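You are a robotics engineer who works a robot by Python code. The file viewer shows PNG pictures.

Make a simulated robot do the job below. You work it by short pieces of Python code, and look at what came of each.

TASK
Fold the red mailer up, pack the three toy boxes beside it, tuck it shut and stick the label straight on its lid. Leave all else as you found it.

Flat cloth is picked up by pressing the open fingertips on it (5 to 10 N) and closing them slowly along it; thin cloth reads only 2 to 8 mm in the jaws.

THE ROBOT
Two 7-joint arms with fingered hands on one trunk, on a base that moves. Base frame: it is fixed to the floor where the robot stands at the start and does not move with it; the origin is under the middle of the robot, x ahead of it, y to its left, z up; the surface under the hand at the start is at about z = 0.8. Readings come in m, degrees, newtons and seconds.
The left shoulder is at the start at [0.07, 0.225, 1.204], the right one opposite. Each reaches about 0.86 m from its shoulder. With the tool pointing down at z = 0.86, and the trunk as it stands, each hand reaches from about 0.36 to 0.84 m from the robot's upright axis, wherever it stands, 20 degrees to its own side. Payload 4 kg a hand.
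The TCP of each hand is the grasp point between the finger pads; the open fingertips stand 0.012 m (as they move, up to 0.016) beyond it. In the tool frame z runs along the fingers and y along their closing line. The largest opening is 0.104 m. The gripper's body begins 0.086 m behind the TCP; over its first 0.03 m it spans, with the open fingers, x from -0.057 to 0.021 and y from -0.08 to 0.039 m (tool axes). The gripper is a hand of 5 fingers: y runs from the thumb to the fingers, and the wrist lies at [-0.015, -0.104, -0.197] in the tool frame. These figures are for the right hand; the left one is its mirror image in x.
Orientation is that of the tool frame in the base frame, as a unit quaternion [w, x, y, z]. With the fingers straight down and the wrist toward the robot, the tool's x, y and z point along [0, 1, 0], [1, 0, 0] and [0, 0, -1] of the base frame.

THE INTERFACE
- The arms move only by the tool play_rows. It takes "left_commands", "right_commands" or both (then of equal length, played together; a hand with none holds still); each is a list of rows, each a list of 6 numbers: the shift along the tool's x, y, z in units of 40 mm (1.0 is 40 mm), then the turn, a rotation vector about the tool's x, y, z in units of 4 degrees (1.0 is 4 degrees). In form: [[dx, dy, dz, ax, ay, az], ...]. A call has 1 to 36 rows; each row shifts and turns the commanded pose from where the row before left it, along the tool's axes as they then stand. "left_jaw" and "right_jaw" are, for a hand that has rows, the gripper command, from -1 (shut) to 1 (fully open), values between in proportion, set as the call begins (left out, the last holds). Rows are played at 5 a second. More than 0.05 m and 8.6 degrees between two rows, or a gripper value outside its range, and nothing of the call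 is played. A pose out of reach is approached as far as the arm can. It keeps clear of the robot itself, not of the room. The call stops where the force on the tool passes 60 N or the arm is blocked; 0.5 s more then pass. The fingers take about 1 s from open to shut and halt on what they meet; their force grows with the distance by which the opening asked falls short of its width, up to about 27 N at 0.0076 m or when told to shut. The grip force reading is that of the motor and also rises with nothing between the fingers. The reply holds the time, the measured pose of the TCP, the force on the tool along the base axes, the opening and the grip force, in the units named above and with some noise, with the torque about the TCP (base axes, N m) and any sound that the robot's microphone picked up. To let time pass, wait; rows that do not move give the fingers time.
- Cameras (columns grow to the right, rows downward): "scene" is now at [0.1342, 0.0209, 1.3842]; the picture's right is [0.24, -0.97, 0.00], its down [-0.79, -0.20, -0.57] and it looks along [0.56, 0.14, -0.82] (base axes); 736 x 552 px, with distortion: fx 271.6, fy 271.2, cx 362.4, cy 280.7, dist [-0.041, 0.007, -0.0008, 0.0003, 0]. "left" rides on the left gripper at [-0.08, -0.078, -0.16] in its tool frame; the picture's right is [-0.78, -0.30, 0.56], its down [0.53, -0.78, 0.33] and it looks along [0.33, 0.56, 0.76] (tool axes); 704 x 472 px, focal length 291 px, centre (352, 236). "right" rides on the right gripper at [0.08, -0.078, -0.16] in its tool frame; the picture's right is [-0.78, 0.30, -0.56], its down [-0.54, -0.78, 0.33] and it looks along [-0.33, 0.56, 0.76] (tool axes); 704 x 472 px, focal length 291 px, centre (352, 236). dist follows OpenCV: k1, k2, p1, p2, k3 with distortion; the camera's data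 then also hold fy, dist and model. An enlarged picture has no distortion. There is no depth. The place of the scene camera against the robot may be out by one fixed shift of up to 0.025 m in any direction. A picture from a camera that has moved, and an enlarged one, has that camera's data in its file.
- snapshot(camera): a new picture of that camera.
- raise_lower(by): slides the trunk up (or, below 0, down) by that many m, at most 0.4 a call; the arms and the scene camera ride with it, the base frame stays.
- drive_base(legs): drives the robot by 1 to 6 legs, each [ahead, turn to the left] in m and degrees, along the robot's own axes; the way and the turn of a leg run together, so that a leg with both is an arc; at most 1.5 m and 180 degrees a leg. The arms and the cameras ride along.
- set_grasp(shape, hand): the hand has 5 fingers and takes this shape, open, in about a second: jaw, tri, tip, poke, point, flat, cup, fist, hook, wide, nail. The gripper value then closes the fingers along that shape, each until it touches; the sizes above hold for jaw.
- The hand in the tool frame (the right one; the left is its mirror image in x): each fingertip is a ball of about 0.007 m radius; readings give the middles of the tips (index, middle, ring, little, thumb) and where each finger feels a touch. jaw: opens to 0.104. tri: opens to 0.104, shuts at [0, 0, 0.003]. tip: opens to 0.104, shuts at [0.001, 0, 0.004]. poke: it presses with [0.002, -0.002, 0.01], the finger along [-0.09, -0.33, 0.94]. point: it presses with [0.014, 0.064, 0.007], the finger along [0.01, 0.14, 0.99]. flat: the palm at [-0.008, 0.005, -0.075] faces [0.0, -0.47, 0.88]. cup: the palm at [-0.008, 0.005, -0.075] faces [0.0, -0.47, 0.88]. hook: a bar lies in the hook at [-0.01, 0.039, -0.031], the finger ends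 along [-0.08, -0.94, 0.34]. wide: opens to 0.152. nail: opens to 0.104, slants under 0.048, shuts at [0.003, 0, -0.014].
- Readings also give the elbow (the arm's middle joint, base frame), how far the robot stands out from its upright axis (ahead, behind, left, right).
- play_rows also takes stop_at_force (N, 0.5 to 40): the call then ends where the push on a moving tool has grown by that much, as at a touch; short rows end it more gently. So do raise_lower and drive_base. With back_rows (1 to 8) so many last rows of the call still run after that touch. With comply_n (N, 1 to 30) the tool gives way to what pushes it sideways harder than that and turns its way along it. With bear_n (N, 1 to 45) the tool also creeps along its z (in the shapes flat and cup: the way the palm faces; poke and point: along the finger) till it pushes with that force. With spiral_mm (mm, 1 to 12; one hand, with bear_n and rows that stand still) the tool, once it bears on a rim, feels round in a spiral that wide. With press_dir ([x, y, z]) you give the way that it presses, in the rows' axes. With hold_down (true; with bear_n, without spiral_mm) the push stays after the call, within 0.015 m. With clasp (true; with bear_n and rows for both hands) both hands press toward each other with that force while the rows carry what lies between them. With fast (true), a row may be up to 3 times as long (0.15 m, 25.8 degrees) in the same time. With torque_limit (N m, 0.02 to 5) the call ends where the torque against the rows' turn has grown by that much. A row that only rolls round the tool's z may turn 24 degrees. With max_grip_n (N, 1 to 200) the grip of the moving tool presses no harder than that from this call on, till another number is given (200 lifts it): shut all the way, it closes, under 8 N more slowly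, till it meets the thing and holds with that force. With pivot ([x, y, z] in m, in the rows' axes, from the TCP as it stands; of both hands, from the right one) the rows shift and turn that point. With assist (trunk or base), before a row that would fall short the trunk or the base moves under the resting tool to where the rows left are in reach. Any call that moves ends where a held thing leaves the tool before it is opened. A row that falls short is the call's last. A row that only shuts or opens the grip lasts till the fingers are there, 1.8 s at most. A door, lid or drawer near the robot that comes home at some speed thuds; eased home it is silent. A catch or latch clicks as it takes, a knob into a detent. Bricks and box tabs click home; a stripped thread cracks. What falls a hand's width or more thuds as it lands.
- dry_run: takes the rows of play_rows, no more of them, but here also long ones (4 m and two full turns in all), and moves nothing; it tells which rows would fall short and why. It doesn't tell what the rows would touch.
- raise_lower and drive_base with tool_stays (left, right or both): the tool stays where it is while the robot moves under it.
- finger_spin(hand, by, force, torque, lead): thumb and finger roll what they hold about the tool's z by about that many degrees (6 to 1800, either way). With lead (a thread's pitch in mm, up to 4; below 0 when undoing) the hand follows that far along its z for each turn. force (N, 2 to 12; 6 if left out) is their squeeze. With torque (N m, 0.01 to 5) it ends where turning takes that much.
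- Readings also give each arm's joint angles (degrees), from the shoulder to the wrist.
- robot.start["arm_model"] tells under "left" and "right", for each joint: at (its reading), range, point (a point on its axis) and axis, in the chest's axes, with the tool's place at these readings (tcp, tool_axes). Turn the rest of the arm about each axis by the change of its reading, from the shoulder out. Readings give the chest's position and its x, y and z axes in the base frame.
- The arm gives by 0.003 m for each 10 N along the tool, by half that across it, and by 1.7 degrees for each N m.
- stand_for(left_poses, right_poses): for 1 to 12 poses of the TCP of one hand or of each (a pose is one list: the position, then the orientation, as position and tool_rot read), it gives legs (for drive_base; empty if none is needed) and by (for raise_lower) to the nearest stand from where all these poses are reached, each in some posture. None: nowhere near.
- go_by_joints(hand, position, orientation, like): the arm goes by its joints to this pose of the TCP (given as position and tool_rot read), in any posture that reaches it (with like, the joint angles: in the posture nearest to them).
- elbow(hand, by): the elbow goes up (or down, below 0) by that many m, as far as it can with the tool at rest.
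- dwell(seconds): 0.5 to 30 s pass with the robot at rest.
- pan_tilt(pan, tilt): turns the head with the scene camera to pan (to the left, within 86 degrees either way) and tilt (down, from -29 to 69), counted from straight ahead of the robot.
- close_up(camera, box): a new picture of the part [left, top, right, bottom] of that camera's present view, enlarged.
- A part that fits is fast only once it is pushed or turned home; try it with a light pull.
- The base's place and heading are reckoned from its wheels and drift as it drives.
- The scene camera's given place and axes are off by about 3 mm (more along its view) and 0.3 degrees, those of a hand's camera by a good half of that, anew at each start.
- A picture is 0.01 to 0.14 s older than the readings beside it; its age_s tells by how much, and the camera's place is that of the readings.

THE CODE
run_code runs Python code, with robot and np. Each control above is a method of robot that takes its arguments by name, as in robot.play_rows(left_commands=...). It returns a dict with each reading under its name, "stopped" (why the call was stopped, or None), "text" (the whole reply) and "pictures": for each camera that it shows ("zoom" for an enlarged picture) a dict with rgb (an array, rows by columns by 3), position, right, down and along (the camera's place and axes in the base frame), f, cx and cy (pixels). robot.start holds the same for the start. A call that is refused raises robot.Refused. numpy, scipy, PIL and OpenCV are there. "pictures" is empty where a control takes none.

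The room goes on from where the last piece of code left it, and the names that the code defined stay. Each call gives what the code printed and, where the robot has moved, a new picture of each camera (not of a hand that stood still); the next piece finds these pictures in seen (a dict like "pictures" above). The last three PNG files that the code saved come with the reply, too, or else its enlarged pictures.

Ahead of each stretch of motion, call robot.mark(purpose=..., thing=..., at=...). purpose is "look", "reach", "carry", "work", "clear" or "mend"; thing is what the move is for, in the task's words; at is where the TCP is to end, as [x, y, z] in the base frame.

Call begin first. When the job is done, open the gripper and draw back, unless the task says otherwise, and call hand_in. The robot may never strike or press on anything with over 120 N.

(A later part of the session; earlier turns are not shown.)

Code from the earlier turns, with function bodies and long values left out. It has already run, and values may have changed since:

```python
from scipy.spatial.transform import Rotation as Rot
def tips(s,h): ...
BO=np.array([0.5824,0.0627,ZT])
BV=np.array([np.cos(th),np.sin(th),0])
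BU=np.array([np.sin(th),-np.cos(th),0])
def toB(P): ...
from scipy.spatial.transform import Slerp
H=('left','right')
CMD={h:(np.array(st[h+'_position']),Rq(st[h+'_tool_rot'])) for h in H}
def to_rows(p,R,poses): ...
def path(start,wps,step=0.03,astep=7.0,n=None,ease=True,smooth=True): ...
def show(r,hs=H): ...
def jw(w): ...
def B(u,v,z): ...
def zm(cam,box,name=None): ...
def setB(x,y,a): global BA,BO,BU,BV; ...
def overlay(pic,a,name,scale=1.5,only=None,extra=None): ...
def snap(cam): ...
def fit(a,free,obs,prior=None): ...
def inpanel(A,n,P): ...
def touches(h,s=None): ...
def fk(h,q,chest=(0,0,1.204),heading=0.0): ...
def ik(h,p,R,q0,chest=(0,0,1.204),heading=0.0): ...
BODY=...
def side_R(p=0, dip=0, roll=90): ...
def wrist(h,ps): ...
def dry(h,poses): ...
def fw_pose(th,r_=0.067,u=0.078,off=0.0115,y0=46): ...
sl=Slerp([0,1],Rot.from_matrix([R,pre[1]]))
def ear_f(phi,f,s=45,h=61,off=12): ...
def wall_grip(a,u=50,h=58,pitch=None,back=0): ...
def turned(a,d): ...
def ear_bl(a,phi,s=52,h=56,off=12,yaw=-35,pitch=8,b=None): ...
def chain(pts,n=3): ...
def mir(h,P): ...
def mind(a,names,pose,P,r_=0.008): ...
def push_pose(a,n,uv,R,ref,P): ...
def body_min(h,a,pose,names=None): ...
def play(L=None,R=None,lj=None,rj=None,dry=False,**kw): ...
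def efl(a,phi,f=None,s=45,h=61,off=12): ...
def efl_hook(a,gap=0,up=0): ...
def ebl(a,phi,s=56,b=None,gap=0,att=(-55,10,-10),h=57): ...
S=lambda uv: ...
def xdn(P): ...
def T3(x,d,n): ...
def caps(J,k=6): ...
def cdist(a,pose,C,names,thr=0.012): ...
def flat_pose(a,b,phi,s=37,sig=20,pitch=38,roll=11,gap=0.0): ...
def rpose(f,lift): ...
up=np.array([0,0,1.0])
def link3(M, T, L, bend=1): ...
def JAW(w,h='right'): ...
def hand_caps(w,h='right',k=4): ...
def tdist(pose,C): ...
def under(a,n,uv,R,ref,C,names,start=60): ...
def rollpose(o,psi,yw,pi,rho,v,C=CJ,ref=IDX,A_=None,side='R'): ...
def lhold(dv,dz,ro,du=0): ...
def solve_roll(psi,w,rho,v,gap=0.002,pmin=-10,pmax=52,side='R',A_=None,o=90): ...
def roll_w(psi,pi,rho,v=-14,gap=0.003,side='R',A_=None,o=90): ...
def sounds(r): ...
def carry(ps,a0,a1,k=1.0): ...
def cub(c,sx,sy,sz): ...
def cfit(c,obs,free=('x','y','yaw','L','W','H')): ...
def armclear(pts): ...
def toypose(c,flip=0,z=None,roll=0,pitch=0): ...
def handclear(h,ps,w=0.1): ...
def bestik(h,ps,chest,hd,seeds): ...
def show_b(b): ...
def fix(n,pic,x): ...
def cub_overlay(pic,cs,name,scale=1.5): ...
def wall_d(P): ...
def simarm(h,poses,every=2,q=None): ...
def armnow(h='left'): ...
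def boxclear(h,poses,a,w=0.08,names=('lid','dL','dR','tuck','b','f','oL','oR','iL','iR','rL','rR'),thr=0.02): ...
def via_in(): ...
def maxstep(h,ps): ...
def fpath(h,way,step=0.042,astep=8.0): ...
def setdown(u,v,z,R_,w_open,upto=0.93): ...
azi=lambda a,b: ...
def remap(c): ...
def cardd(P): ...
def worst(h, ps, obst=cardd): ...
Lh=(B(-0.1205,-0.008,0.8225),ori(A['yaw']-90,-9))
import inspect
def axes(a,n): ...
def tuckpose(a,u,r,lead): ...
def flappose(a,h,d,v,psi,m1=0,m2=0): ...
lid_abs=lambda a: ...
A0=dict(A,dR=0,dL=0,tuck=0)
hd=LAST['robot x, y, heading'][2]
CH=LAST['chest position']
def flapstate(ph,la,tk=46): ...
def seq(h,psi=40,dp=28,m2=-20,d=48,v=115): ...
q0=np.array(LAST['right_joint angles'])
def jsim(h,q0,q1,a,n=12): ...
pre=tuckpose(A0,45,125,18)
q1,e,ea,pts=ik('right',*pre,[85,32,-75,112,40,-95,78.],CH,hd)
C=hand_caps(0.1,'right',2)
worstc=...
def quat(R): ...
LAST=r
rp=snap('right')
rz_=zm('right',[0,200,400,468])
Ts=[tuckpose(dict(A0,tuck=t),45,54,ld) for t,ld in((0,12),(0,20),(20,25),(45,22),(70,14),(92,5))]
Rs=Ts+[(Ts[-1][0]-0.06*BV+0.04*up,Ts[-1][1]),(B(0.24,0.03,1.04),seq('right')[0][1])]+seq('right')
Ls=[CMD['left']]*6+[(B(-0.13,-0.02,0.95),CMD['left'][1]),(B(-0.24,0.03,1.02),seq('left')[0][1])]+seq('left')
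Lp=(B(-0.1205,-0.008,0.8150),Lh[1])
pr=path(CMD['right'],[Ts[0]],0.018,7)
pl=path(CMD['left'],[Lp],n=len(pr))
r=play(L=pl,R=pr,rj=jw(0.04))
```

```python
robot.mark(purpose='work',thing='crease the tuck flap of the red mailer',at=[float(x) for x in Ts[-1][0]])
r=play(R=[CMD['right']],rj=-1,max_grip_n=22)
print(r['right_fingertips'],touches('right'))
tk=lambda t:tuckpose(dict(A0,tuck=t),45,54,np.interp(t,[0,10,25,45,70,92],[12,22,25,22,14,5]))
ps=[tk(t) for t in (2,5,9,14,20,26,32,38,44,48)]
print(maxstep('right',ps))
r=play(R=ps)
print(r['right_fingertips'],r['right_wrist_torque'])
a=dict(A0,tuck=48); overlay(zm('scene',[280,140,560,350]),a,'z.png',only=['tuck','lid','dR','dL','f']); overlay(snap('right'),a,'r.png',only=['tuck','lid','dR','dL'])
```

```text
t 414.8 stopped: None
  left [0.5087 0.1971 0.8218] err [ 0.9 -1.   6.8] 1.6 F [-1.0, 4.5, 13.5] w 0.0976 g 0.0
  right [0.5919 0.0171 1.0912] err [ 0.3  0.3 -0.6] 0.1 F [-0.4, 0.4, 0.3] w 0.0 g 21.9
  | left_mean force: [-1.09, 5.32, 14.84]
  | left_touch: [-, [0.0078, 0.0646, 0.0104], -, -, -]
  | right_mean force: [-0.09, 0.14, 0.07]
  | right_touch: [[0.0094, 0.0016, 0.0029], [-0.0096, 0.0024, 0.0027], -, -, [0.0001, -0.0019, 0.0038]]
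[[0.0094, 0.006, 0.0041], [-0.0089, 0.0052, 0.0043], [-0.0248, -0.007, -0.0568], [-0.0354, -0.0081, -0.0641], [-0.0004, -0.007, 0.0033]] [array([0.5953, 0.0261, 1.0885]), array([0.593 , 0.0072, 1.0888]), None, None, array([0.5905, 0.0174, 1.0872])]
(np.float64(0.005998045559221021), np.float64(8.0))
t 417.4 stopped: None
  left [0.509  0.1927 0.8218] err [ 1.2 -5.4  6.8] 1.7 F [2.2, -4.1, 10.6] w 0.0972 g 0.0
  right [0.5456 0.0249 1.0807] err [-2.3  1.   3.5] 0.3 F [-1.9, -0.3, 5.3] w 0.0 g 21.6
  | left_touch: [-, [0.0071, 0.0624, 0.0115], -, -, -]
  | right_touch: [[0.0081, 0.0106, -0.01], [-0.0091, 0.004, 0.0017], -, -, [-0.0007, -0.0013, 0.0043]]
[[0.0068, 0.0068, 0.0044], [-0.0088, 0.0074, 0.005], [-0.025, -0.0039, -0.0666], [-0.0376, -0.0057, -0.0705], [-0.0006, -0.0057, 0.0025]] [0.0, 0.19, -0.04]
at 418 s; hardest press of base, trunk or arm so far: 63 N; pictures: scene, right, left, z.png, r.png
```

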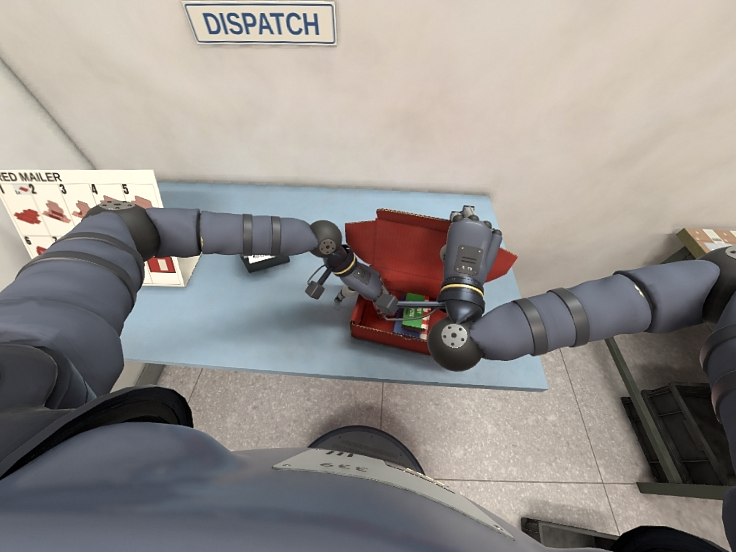

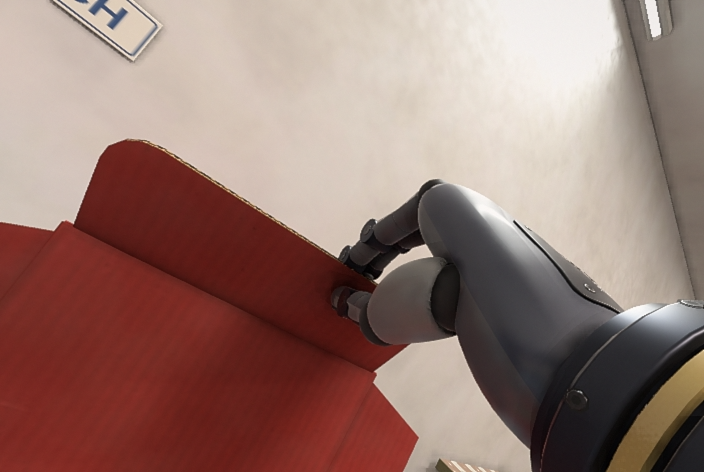

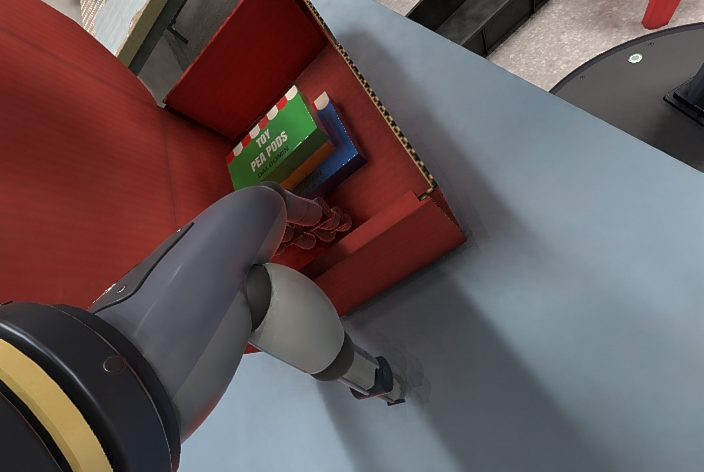

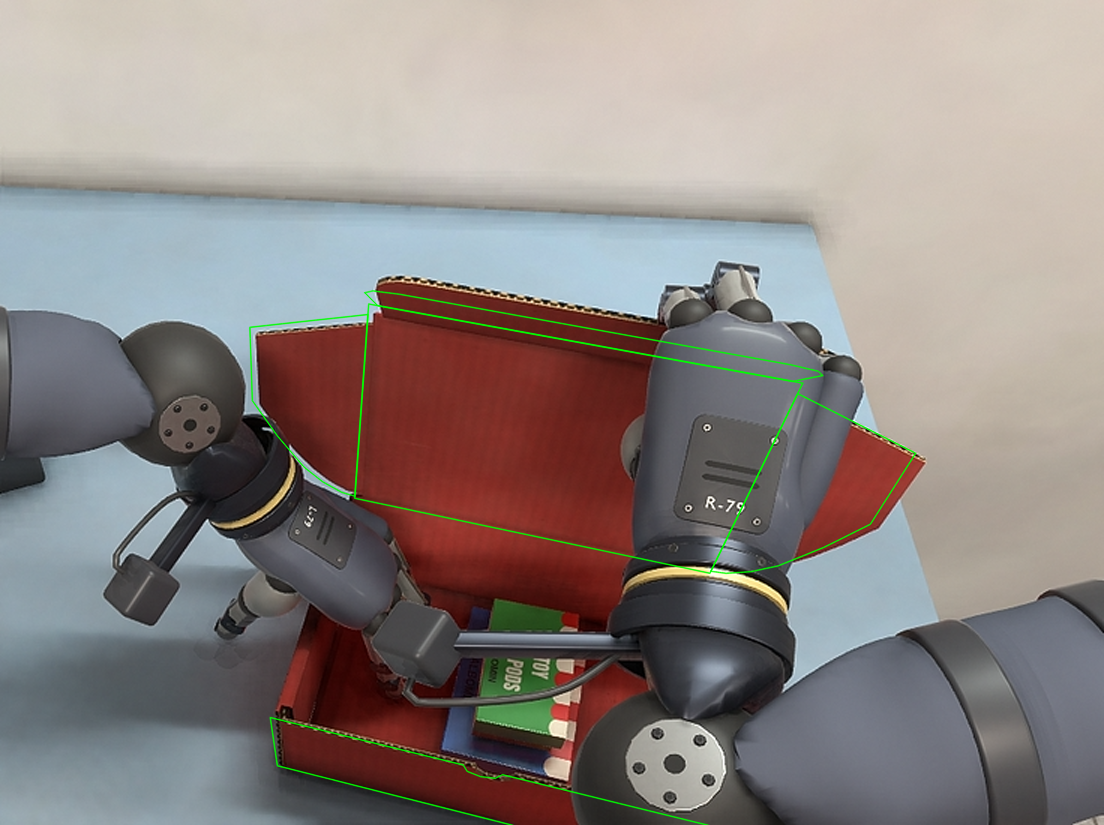

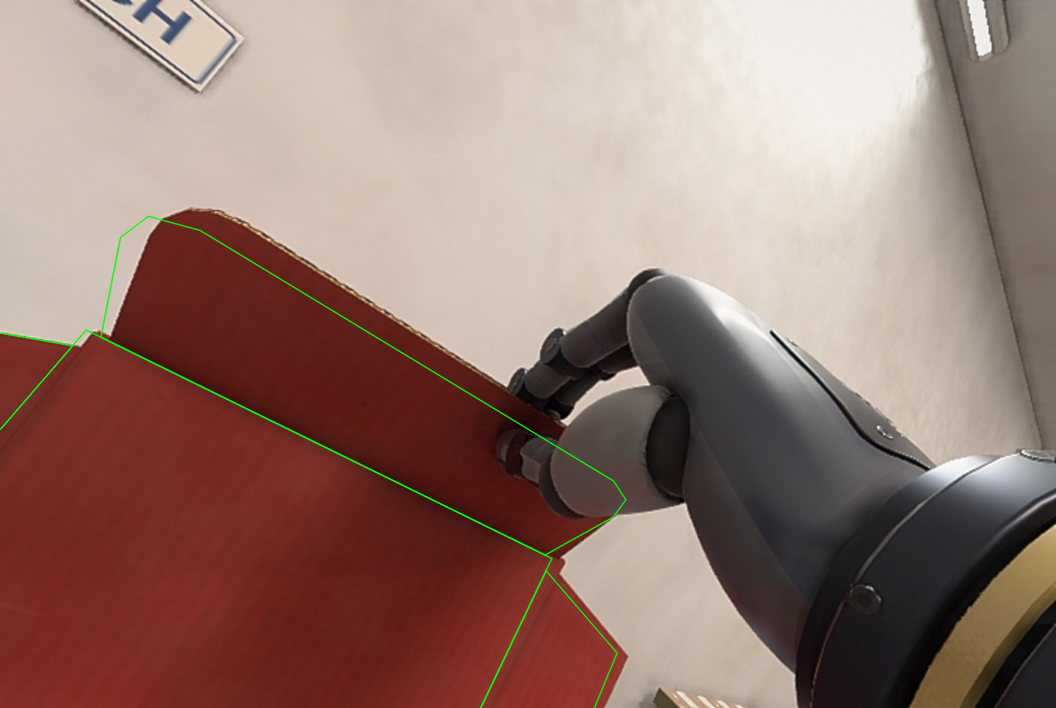

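```python
zs=zm('scene',[280,140,560,350]); rp=snap('right')
obs=[(zs,1.5,(257,335),('dL',-184,281)),(zs,1.5,(924,461),('dR',184,281)),(zs,1.5,(879,528),('dR',184,225)),(zs,1.5,(375,315),('lid',-115,312)),
(rp,1.5,(93,333),('lid',-115,312)),(rp,1.5,(564,562),('lid',115,312)),(rp,1.5,(627,657),('dR',184,281)),(rp,1.5,(150,236),('tuck',-110,364)),(zs,1.5,(279,721),('f',-123,-157.5))]
a=fit(dict(A0,tuck=38),['x','y','yaw','lid','tuck'],obs); print(a)
overlay(zs,a,'z.png',only=['tuck','lid','dR','dL','f']); overlay(rp,a,'r.png',only=['tuck','lid','dR','dL'])
print([inpanel(a,'tuck',t) for t in tips(LAST,'right')], LAST['chest position'],LAST['robot x, y, heading'])
```

```text
{'x': 0.4951, 'y': 0.0725, 'z': 0.803, 'yaw': -8.9, 'f': 86.2, 'fR': 90, 'tx': 0, 'ty': 0, 'b': 86.7, 'oR': 90, 'lid': -0.1, 'dR': 0, 'bR': 90, 'fL': 90, 'bL': 90, 'rR': 85, 'iR': 95, 'oL': 90, 'rL': 85, 'iL': 95, 'dL': 0, 'tuck': 37.4}
[1.2 2.1 0.6 2.  1.8 2.  1.  1.8 0.5]
{'x': 0.49513000002871005, 'y': 0.0725067313971315, 'z': 0.803, 'yaw': -8.889616948120509, 'f': 86.23738253680453, 'fR': 90, 'tx': 0, 'ty': 0, 'b': 86.73991037501241, 'oR': 90, 'lid': -0.13219275907621864, 'dR': 0, 'bR': 90, 'fL': 90, 'bL': 90, 'rR': 85, 'iR': 95, 'oL': 90, 'rL': 85, 'iL': 95, 'dL': 0, 'tuck': 37.405870270095996}
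[array([ 32.5, 368.7,  -4. ]), array([ 48.1, 368.5,  -4.7]), array([ 63.9, 425.1,  40.7]), array([ 76.5, 427.6,  44.3]), array([ 39.8, 364.2,   7.8])] [0.0459, 0.1585, 1.2394] [0.0499, 0.1593, -8.4]
at 420 s; hardest press of base, trunk or arm so far: 63 N; pictures: z.png, r.png
```

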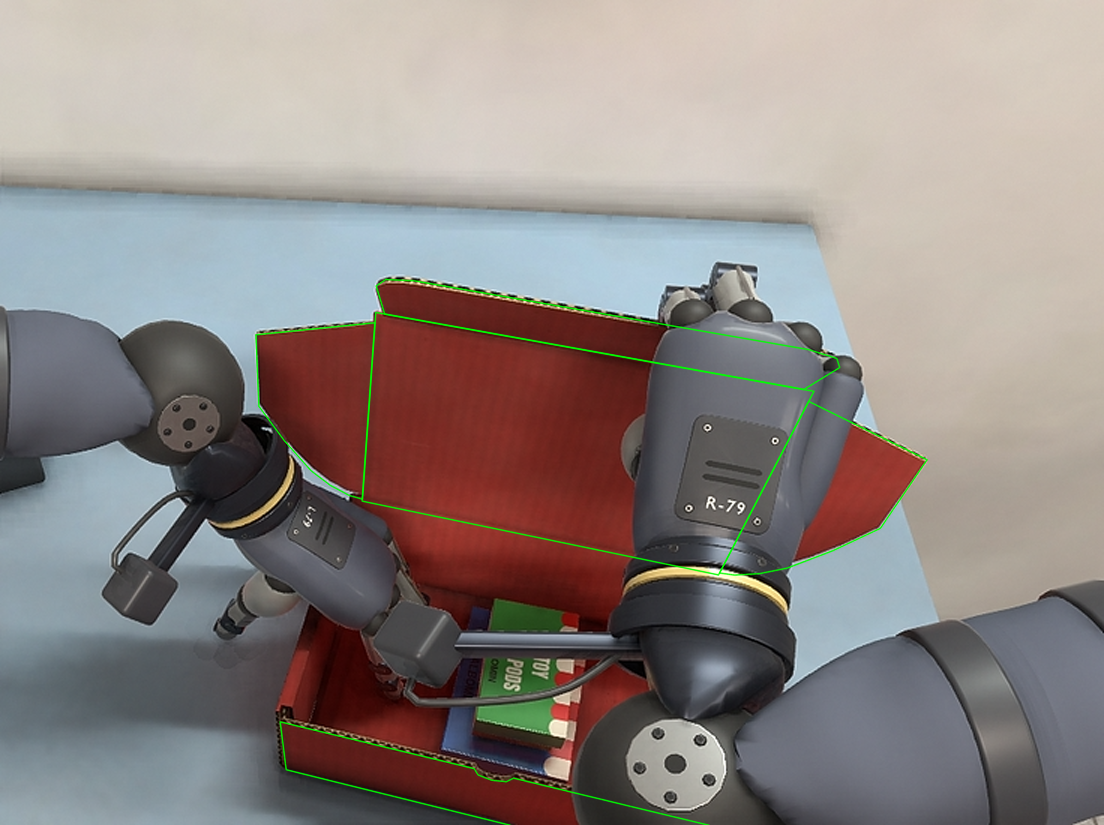

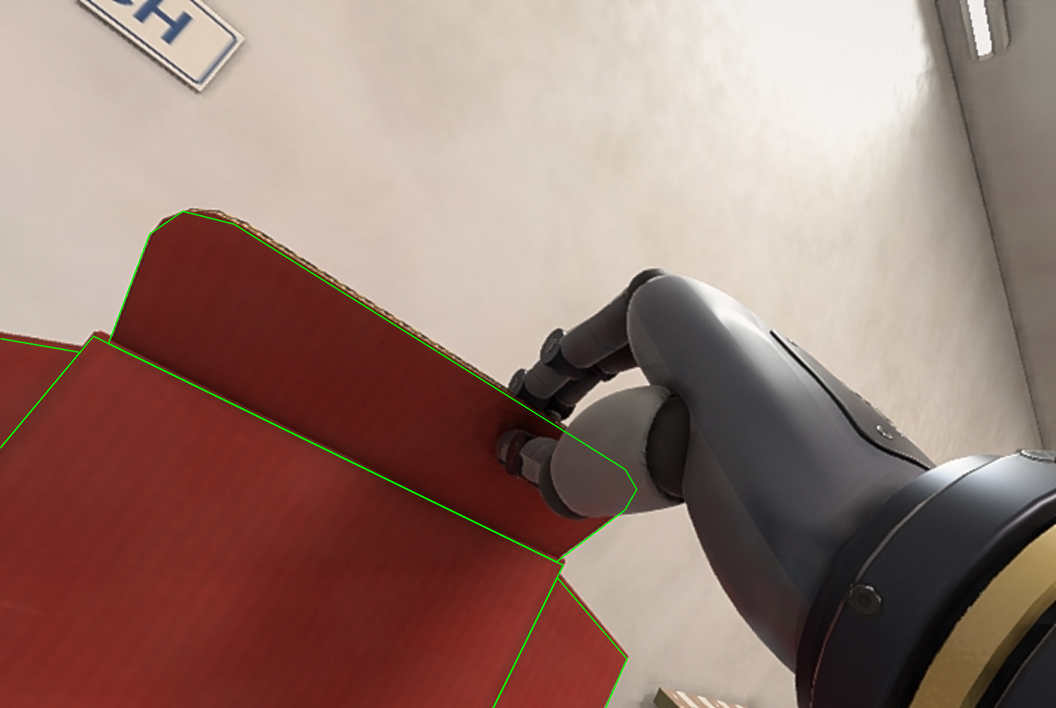

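```python
ps=[tk(t) for t in (52,58,65,72,79,86,91,94)]
print(maxstep('right',ps), dry('right',ps))
r=play(R=ps)
print(r['right_fingertips'],r['right_wrist_torque'])
a=dict(a,tuck=90,lid=-1); zs=zm('scene',[280,140,560,350]); rp=snap('right'); lp=snap('left')
overlay(zs,a,'z.png',only=['tuck','lid','dR','dL','f']); overlay(rp,a,'r.png',only=['tuck','lid','dR','dL'])
```

```text
(np.float64(0.006832778817920769), np.float64(4.76)) every row is in reach
t 424.6 stopped: None
  left [0.5085 0.1942 0.8225] err [ 0.7 -3.9  7.5] 1.7 F [0.4, -1.2, 11.2] w 0.0972 g 0.1
  right [0.5272 0.0276 1.0398] err [-2.2  0.7  2.1] 0.9 F [-0.9, -1.0, 4.7] w 0.0 g 22.3
  | left_touch: [-, [0.0084, 0.062, 0.0112], -, -, -]
  | right_touch: [[0.0071, 0.0024, 0.0025], [-0.0091, 0.0019, 0.003], -, -, [-0.0003, -0.0014, 0.0031]]
[[0.0072, 0.0056, 0.0037], [-0.0092, 0.0059, 0.0023], [-0.025, -0.0039, -0.0666], [-0.0376, -0.0057, -0.0705], [0.0001, -0.0056, 0.0022]] [-0.02, -0.01, 0.02]
at 425 s; hardest press of base, trunk or arm so far: 63 N; pictures: scene, right, z.png, r.png
```

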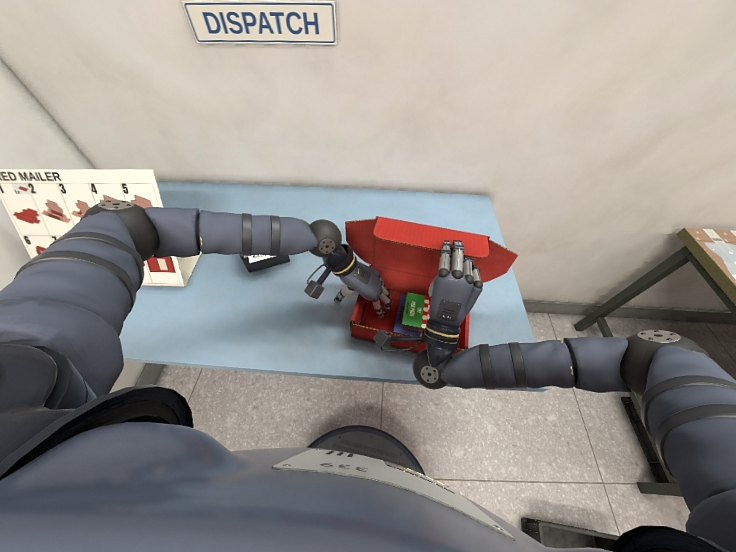

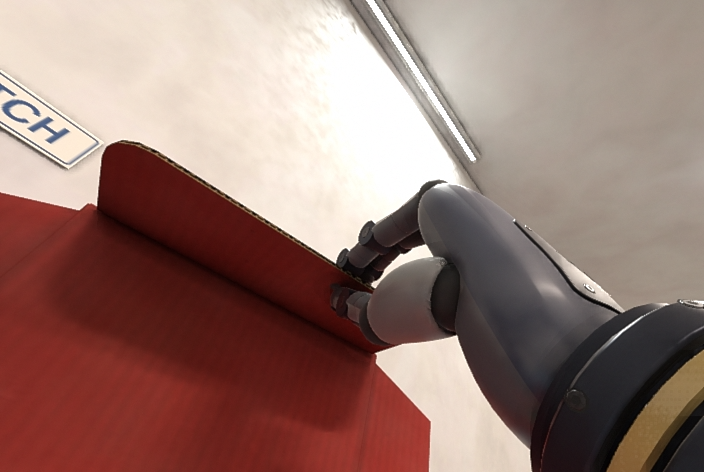

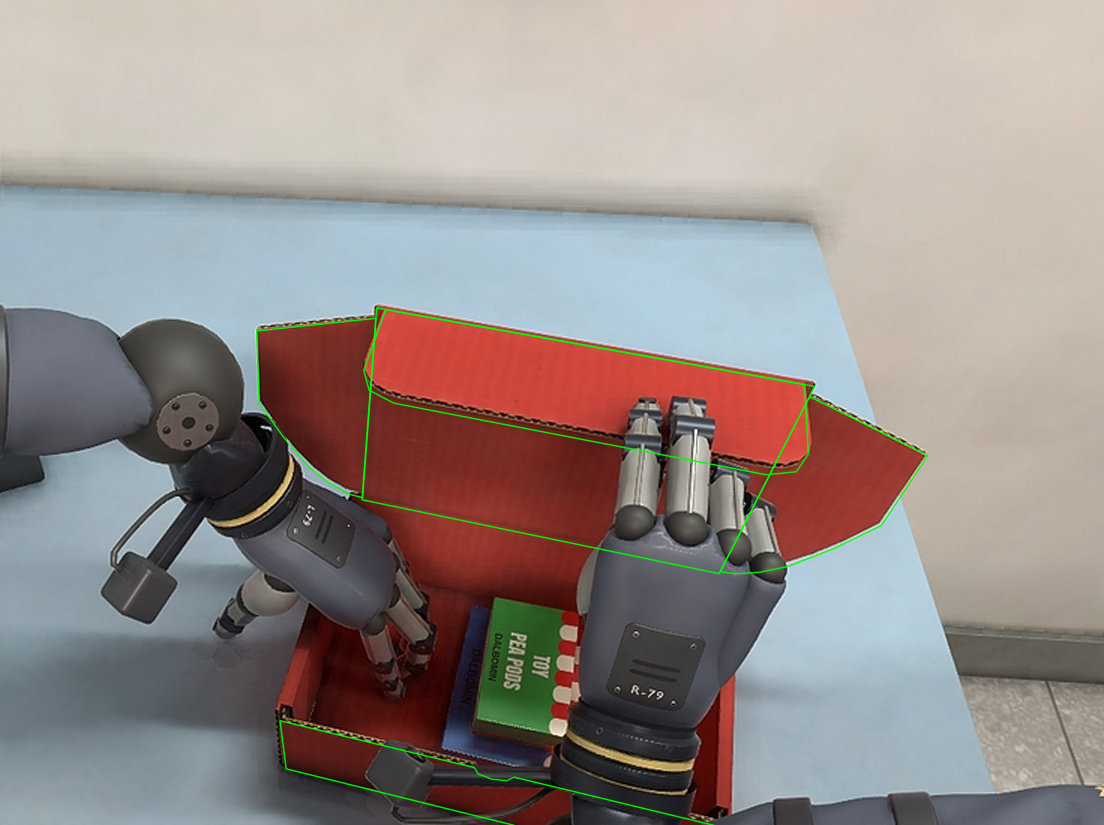

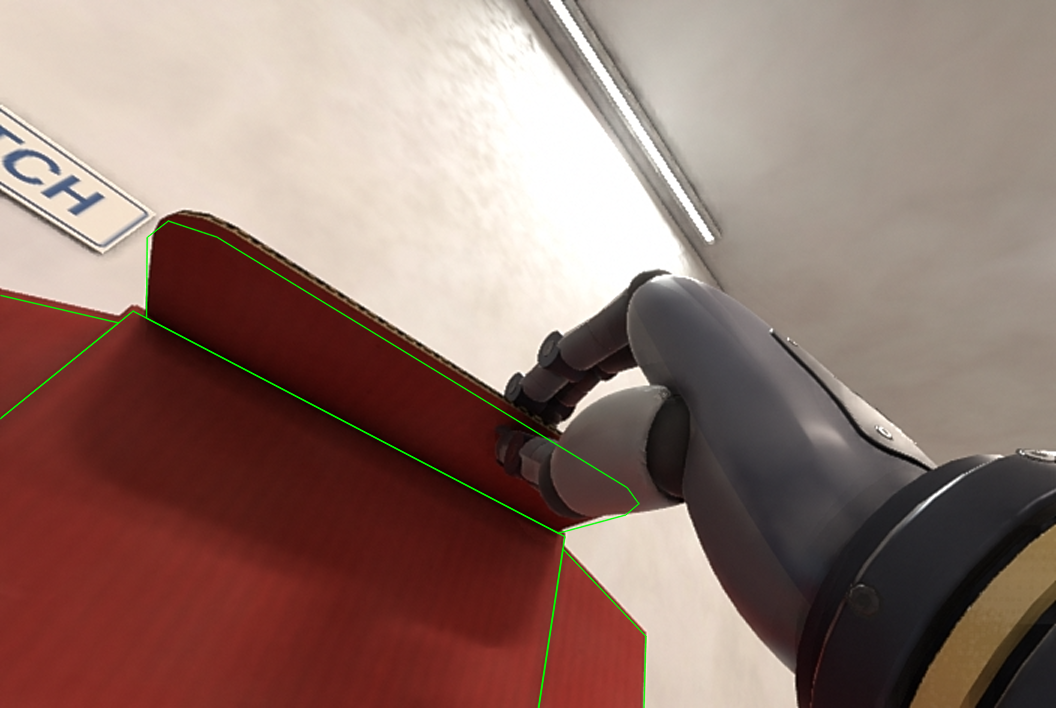

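```python
A0=dict(a,tuck=45,lid=-1.0,dR=0,dL=0); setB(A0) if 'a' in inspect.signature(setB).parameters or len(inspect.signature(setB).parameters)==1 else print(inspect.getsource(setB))
def tri_caps(w,h,k=3):
    J=JAW(w,'right')
    J['ring']=([np.array([-0.026,0.028,-0.079]),np.array([-0.026,0.030,-0.032]),np.array([-0.025,0.004,-0.036]),np.array([-0.025,-0.007,-0.052])],[.010,.0085,.0075,.007])
    J['lit']=([np.array([-0.042,0.018,-0.084]),np.array([-0.041,0.024,-0.046]),np.array([-0.039,0.001,-0.044]),np.array([-0.037,-0.0095,-0.056])],[.010,.0085,.0075,.007])
    s=np.array([1,1,1]) if h=='right' else np.array([-1,1,1])
    return [(n,np.array(c)*s,r_) for n,c,r_ in caps(J,k)]+[(n,np.array(c)*s,r_) for n,(c,r_) in BODY.items() if n not in('thb','kn1','kn2','kn3')]
ALLP=('lid','dL','dR','tuck','b','f','oL','oR','iL','iR','rL','rR')
def pclear(poses,a,C,names=ALLP,thr=0.015):
    o={}
    for i,q_ in enumerate(poses):
        for k,v in cdist(a,q_,C,names,thr).items():
            if v<o.get(k,(99,))[0]: o[k]=(float(v),i)
    return o
PSI=40; FD,FV=49,114
pin={h:flappose(A0,h,FD,FV,PSI,8,0) for h in H}
prep={h:(pin[h][0]-0.05*pin[h][1][:,2],pin[h][1]) for h in H}
rel=tuckpose(A0|{'tuck':58},42,58,16)
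w1=(rel[0]+0.07*BU-0.008*BV,Rot.from_matrix(rel[1]).as_matrix())
sl=Slerp([0,1],Rot.from_matrix([rel[1],prep['right'][1]]))
wayR=[rel,(rel[0]+0.085*BU-0.004*BV,sl(0.2).as_matrix()),(B(0.195,0.07,1.055),sl(0.65).as_matrix()),prep['right']]
pr=fpath('right',wayR,0.03,7)
slL=Slerp([0,1],Rot.from_matrix([Lh[1],prep['left'][1]]))
wayL=[(B(-0.122,-0.012,0.87),Lh[1]),(B(-0.145,-0.015,0.925),slL(0.1).as_matrix()),(B(-0.215,0.01,0.99),slL(0.5).as_matrix()),(B(-0.225,0.065,1.025),slL(0.85).as_matrix()),prep['left']]
pl=fpath('left',wayL,0.03,7)
print(len(pr),len(pl))
print('R',pclear(pr[5:],A0,tri_caps(0.055,'right')))
print('L',pclear(pl,A0,hand_caps(0.1,'left',3)))
print([worst('left',p_)[0] for p_ in pl[::3]])
print(dry('right',pr)); print(dry('left',pl))
print([np.round(toB(p_[0]),3) for p_ in pr[:8]])
```

```text
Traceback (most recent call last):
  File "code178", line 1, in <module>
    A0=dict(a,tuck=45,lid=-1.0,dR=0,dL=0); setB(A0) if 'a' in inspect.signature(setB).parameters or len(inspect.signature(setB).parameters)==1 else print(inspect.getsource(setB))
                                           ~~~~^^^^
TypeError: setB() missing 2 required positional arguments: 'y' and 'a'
at 425 s; hardest press of base, trunk or arm so far: 63 N; pictures: none, as the robot has not moved
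```

```python
setB(A0['x'],A0['y'],A0['yaw']); print(BO,BU,BV)
def tri_caps(w,h,k=3):
    J=JAW(w,'right')
    J['ring']=([np.array([-0.026,0.028,-0.079]),np.array([-0.026,0.030,-0.032]),np.array([-0.025,0.004,-0.036]),np.array([-0.025,-0.007,-0.052])],[.010,.0085,.0075,.007])
    J['lit']=([np.array([-0.042,0.018,-0.084]),np.array([-0.041,0.024,-0.046]),np.array([-0.039,0.001,-0.044]),np.array([-0.037,-0.0095,-0.056])],[.010,.0085,.0075,.007])
    s=np.array([1,1,1]) if h=='right' else np.array([-1,1,1])
    return [(n,np.array(c)*s,r_) for n,c,r_ in caps(J,k)]+[(n,np.array(c)*s,r_) for n,(c,r_) in BODY.items() if n not in('thb','kn1','kn2','kn3')]
ALLP=('lid','dL','dR','tuck','b','f','oL','oR','iL','iR','rL','rR')
def pclear(poses,a,C,names=ALLP,thr=0.015):
    o={}
    for i,q_ in enumerate(poses):
        for k,v in cdist(a,q_,C,names,thr).items():
            if v<o.get(k,(99,))[0]: o[k]=(float(v),i)
    return o
PSI=40; FD,FV=49,114
pin={h:flappose(A0,h,FD,FV,PSI,8,0) for h in H}
prep={h:(pin[h][0]-0.05*pin[h][1][:,2],pin[h][1]) for h in H}
rel=tuckpose(A0|{'tuck':58},42,58,16)
sl=Slerp([0,1],Rot.from_matrix([rel[1],prep['right'][1]]))
wayR=[rel,(rel[0]+0.085*BU-0.004*BV,sl(0.2).as_matrix()),(B(0.195,0.07,1.055),sl(0.65).as_matrix()),prep['right']]
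pr=fpath('right',wayR,0.03,7)
slL=Slerp([0,1],Rot.from_matrix([Lh[1],prep['left'][1]]))
wayL=[(B(-0.124,-0.012,0.87),Lh[1]),(B(-0.145,-0.015,0.925),slL(0.1).as_matrix()),(B(-0.215,0.01,0.99),slL(0.5).as_matrix()),(B(-0.225,0.065,1.025),slL(0.85).as_matrix()),prep['left']]
pl=fpath('left',wayL,0.03,7)
print(len(pr),len(pl))
print('R',pclear(pr[4:],A0,tri_caps(0.055,'right')))
print('L',pclear(pl,A0,hand_caps(0.1,'left',3)))
print([worst('left',p_)[0] for p_ in pl[::3]])
print(dry('right',pr)); print(dry('left',pl))
print([np.round(toB(p_[0]),3) for p_ in pr[:8]])
```

```text
[0.4951 0.0725 0.803 ] [-0.1545 -0.988   0.    ] [ 0.988  -0.1545  0.    ]
18 20
R {'idx/tuck': (7.6, 1), 'mid/tuck': (7.5, 1)}
L {'lit/dL': (13.3, 9), 'mid/dL': (9.4, 12), 'ring/dL': (14.2, 11), 'idx/dL': (7.9, 13)}
[0.251, 0.253, 0.265, 0.257, 0.251, 0.248, 0.26]
every row is in reach
every row is in reach
[array([0.04 , 0.043, 1.044]), array([0.04 , 0.045, 1.056]), array([0.04 , 0.046, 1.066]), array([0.042, 0.046, 1.072]), array([0.053, 0.045, 1.072]), array([0.088, 0.043, 1.072]), array([0.122, 0.042, 1.072]), array([0.14 , 0.045, 1.072])]
at 427 s; hardest press of base, trunk or arm so far: 63 N; pictures: scene
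```

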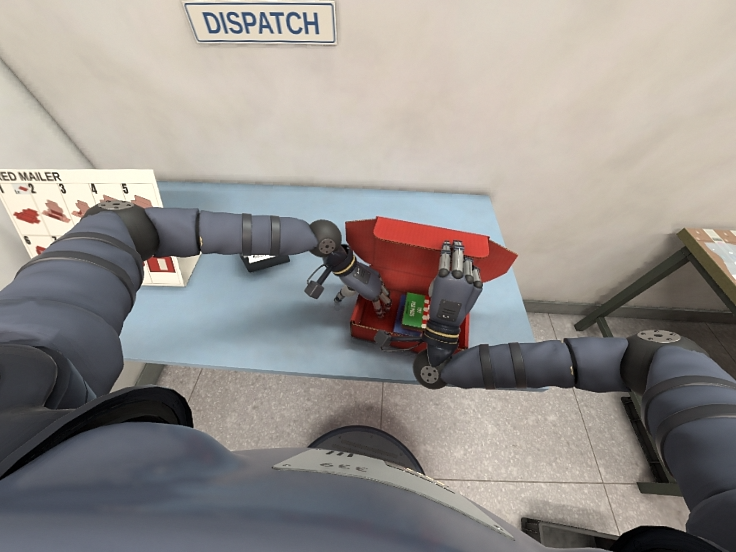

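```python
wayL=[(B(-0.124,-0.012,0.87),Lh[1]),(B(-0.148,-0.017,0.925),slL(0.1).as_matrix()),(B(-0.228,0.005,0.99),slL(0.5).as_matrix()),(B(-0.238,0.065,1.028),slL(0.85).as_matrix()),prep['left']]
pl=fpath('left',wayL,0.034,7.5)
print('L',len(pl),pclear(pl,A0,hand_caps(0.1,'left',3)))
pl=[CMD['left']]*5+pl
pr=path(CMD['right'],wayR,0.03,7,n=len(pl)-2)
print(maxstep('right',pr),maxstep('left',pl))
robot.mark(purpose='reach',thing='both dust flaps of the red mailer',at=[float(x) for x in pin['right'][0]])
r=play(L=pl,R=pr,rj=jw(0.055))
r=robot.set_grasp(shape='tri',hand='left'); LAST=r; show(r)
zs=zm('scene',[260,130,580,370]); rp=snap('right'); lp=snap('left')
overlay(zs,A0,'z.png',only=['tuck','lid','dR','dL','f']); overlay(rp,A0,'r.png',only=['tuck','lid','dR','dL','f']); overlay(lp,A0,'l.png',only=['tuck','lid','dR','dL','f'])
```

```text
L 19 {}
(np.float64(0.030257275217908945), np.float64(5.413713415069426)) (np.float64(0.034350834562242534), np.float64(7.189503935667826))
t 433.1 stopped: None
  left [0.6167 0.2602 1.0313] err [ 0.8 -0.1  2. ] 0.5 F [0.3, -0.3, -0.5] w 0.0972 g 0.1
  right [ 0.5534 -0.1433  1.0295] err [ 0.6 -0.1  0.2] 0.2 F [-0.3, -0.8, -0.8] w 0.0543 g 0.1
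t 434.1 stopped: None
  left [0.6169 0.2599 1.0312] err [ 1.  -0.4  1.9] 0.5 F [-0.9, 0.8, -0.1] w 0.0972 g 0.0
  right [ 0.5535 -0.1434  1.0294] err [ 0.7 -0.2  0.1] 0.2 F [0.2, -0.1, -0.3] w 0.0543 g 0.0
at 435 s; hardest press of base, trunk or arm so far: 63 N; pictures: scene, right, left, z.png, r.png, l.png
```

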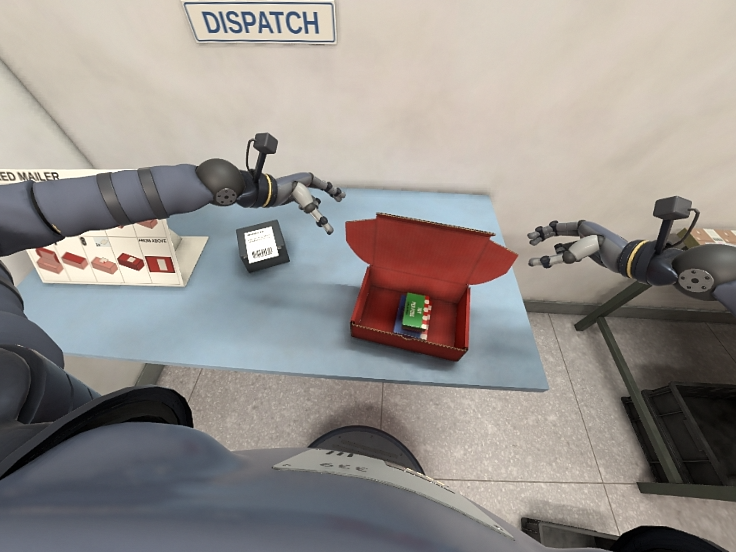

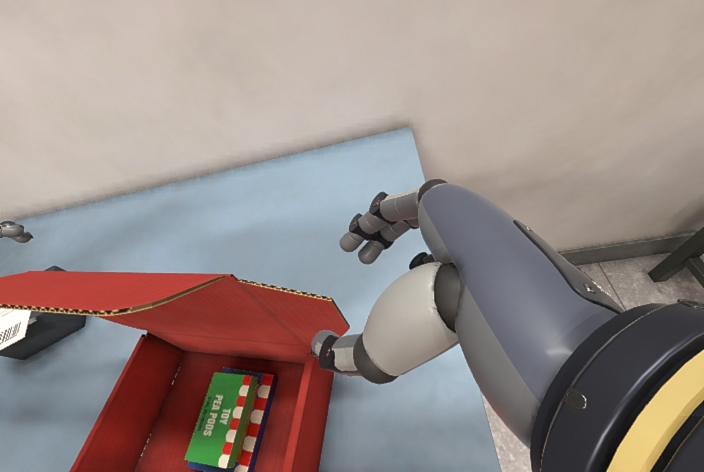

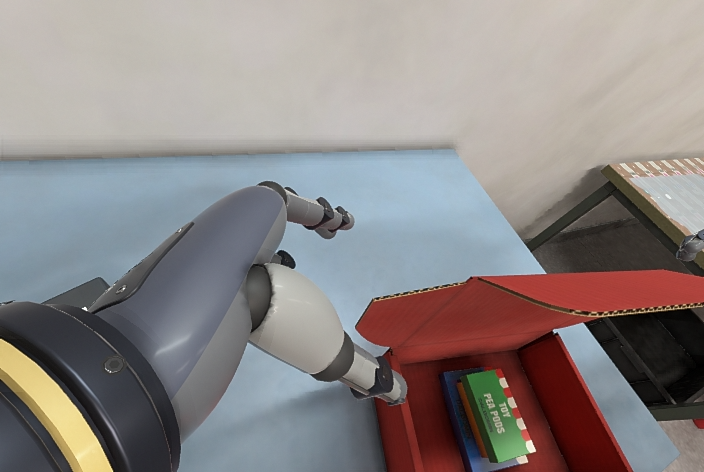

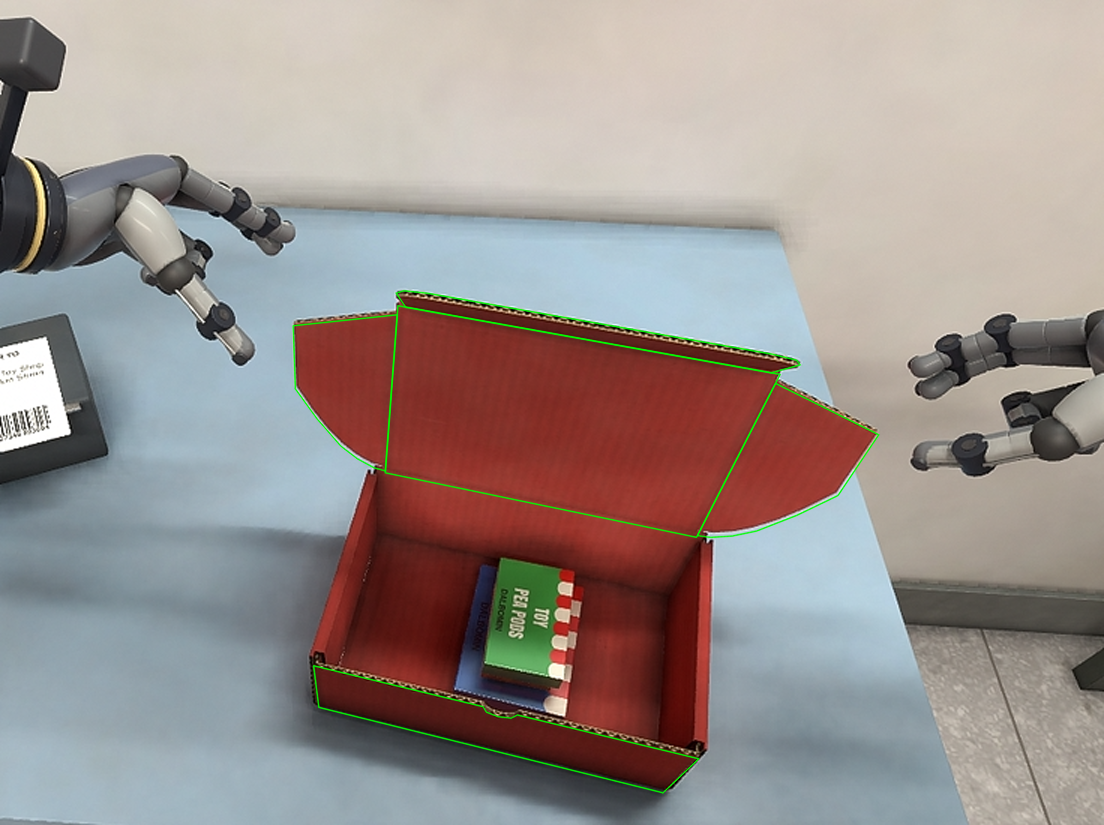

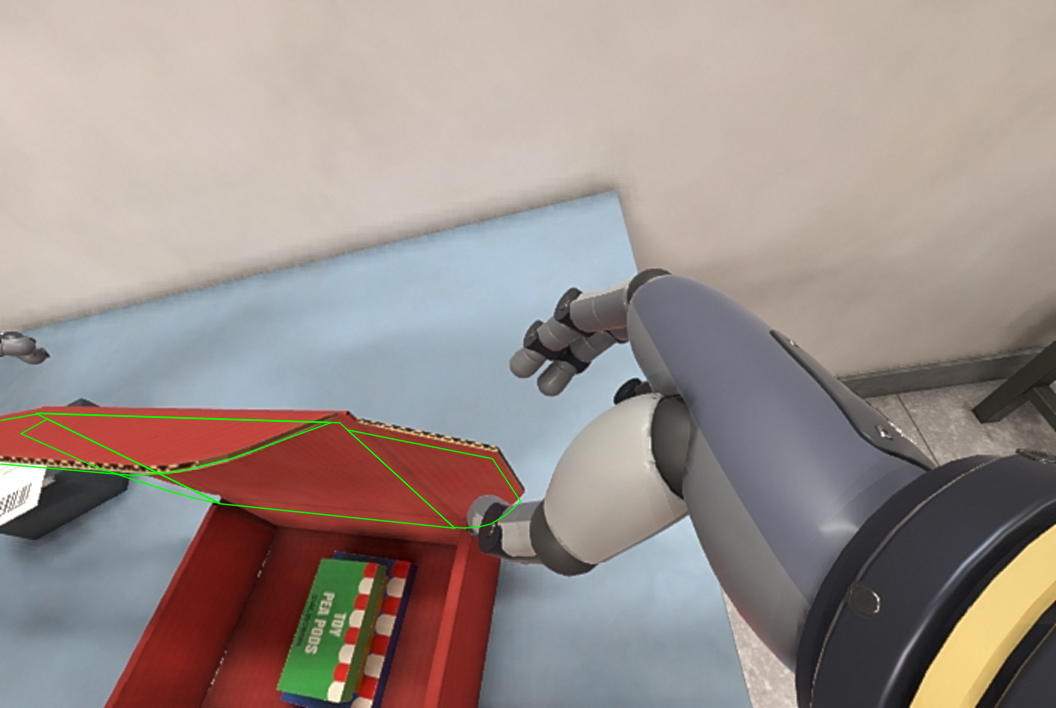

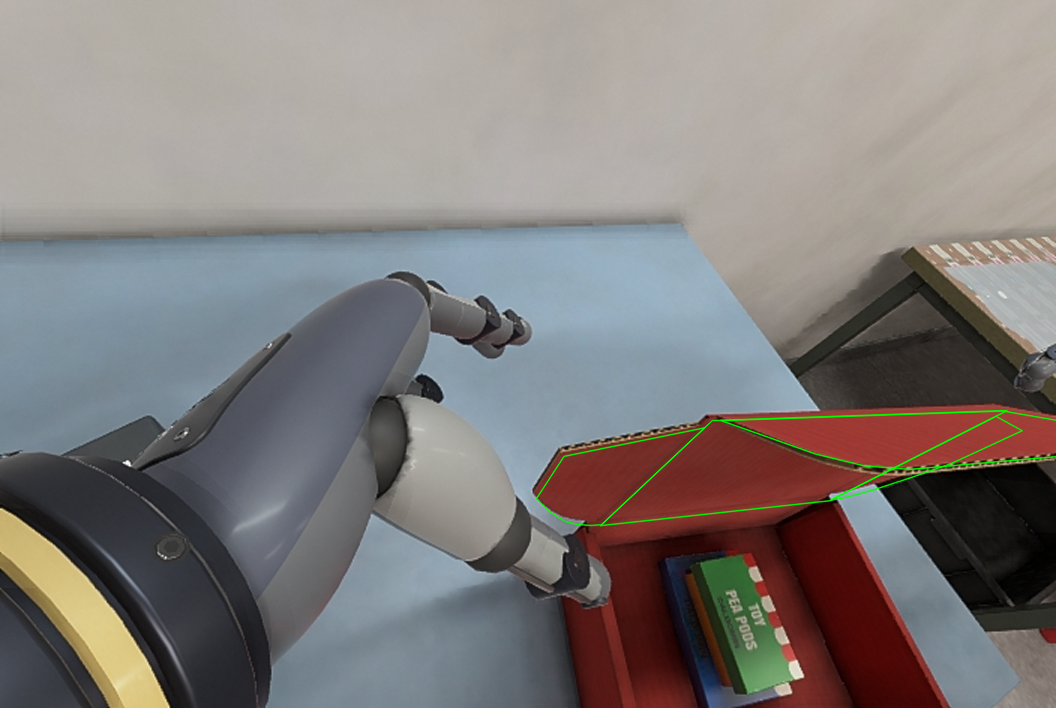

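```python
obs=[(zs,1.5,(294,324),('dL',-184,281)),(zs,1.5,(296,387),('dL',-184,225)),(zs,1.5,(878,432),('dR',184,281)),(zs,1.5,(838,491),('dR',184,225)),
(rp,1.5,(497,451),('dR',184,281)),(rp,1.5,(523,491),('dR',184,225)),(rp,1.5,(345,414),('lid',115,312)),
(lp,1.5,(559,452),('dL',-184,281)),(lp,1.5,(535,493),('dL',-184,225)),(lp,1.5,(710,418),('lid',-115,312)),
(zs,1.5,(314,666),('f',-123,-157.5)),(zs,1.5,(698,759),('f',123,-157.5)),(zs,1.5,(318,708),('f',-123,-79)),(zs,1.5,(664,792),('f',123,-79)),(zs,1.5,(412,293),('tuck',-90,384)),(zs,1.5,(786,358),('tuck',90,384))]
A1=fit(A0,['x','y','yaw','lid','tuck','dR','dL','z'],obs)
overlay(zs,A1,'z.png'); overlay(rp,A1,'r.png'); overlay(lp,A1,'l.png')
print(lid_abs(A1))
```

```text
{'x': 0.4955, 'y': 0.0717, 'z': 0.8018, 'yaw': -8.7, 'f': 86.2, 'fR': 90, 'tx': 0, 'ty': 0, 'b': 86.7, 'oR': 90, 'lid': -1.8, 'dR': -2.1, 'bR': 90, 'fL': 90, 'bL': 90, 'rR': 85, 'iR': 95, 'oL': 90, 'rL': 85, 'iL': 95, 'dL': -1.5, 'tuck': 47.1}
[ 0.7  0.5  1.6  0.8  1.3  2.2  2.9  2.3  1.1  0.7  0.4  1.1  1.2  0.4 11.2 10.1]
-5.012714540022927
at 435 s; hardest press of base, trunk or arm so far: 63 N; pictures: z.png, r.png, l.png
```

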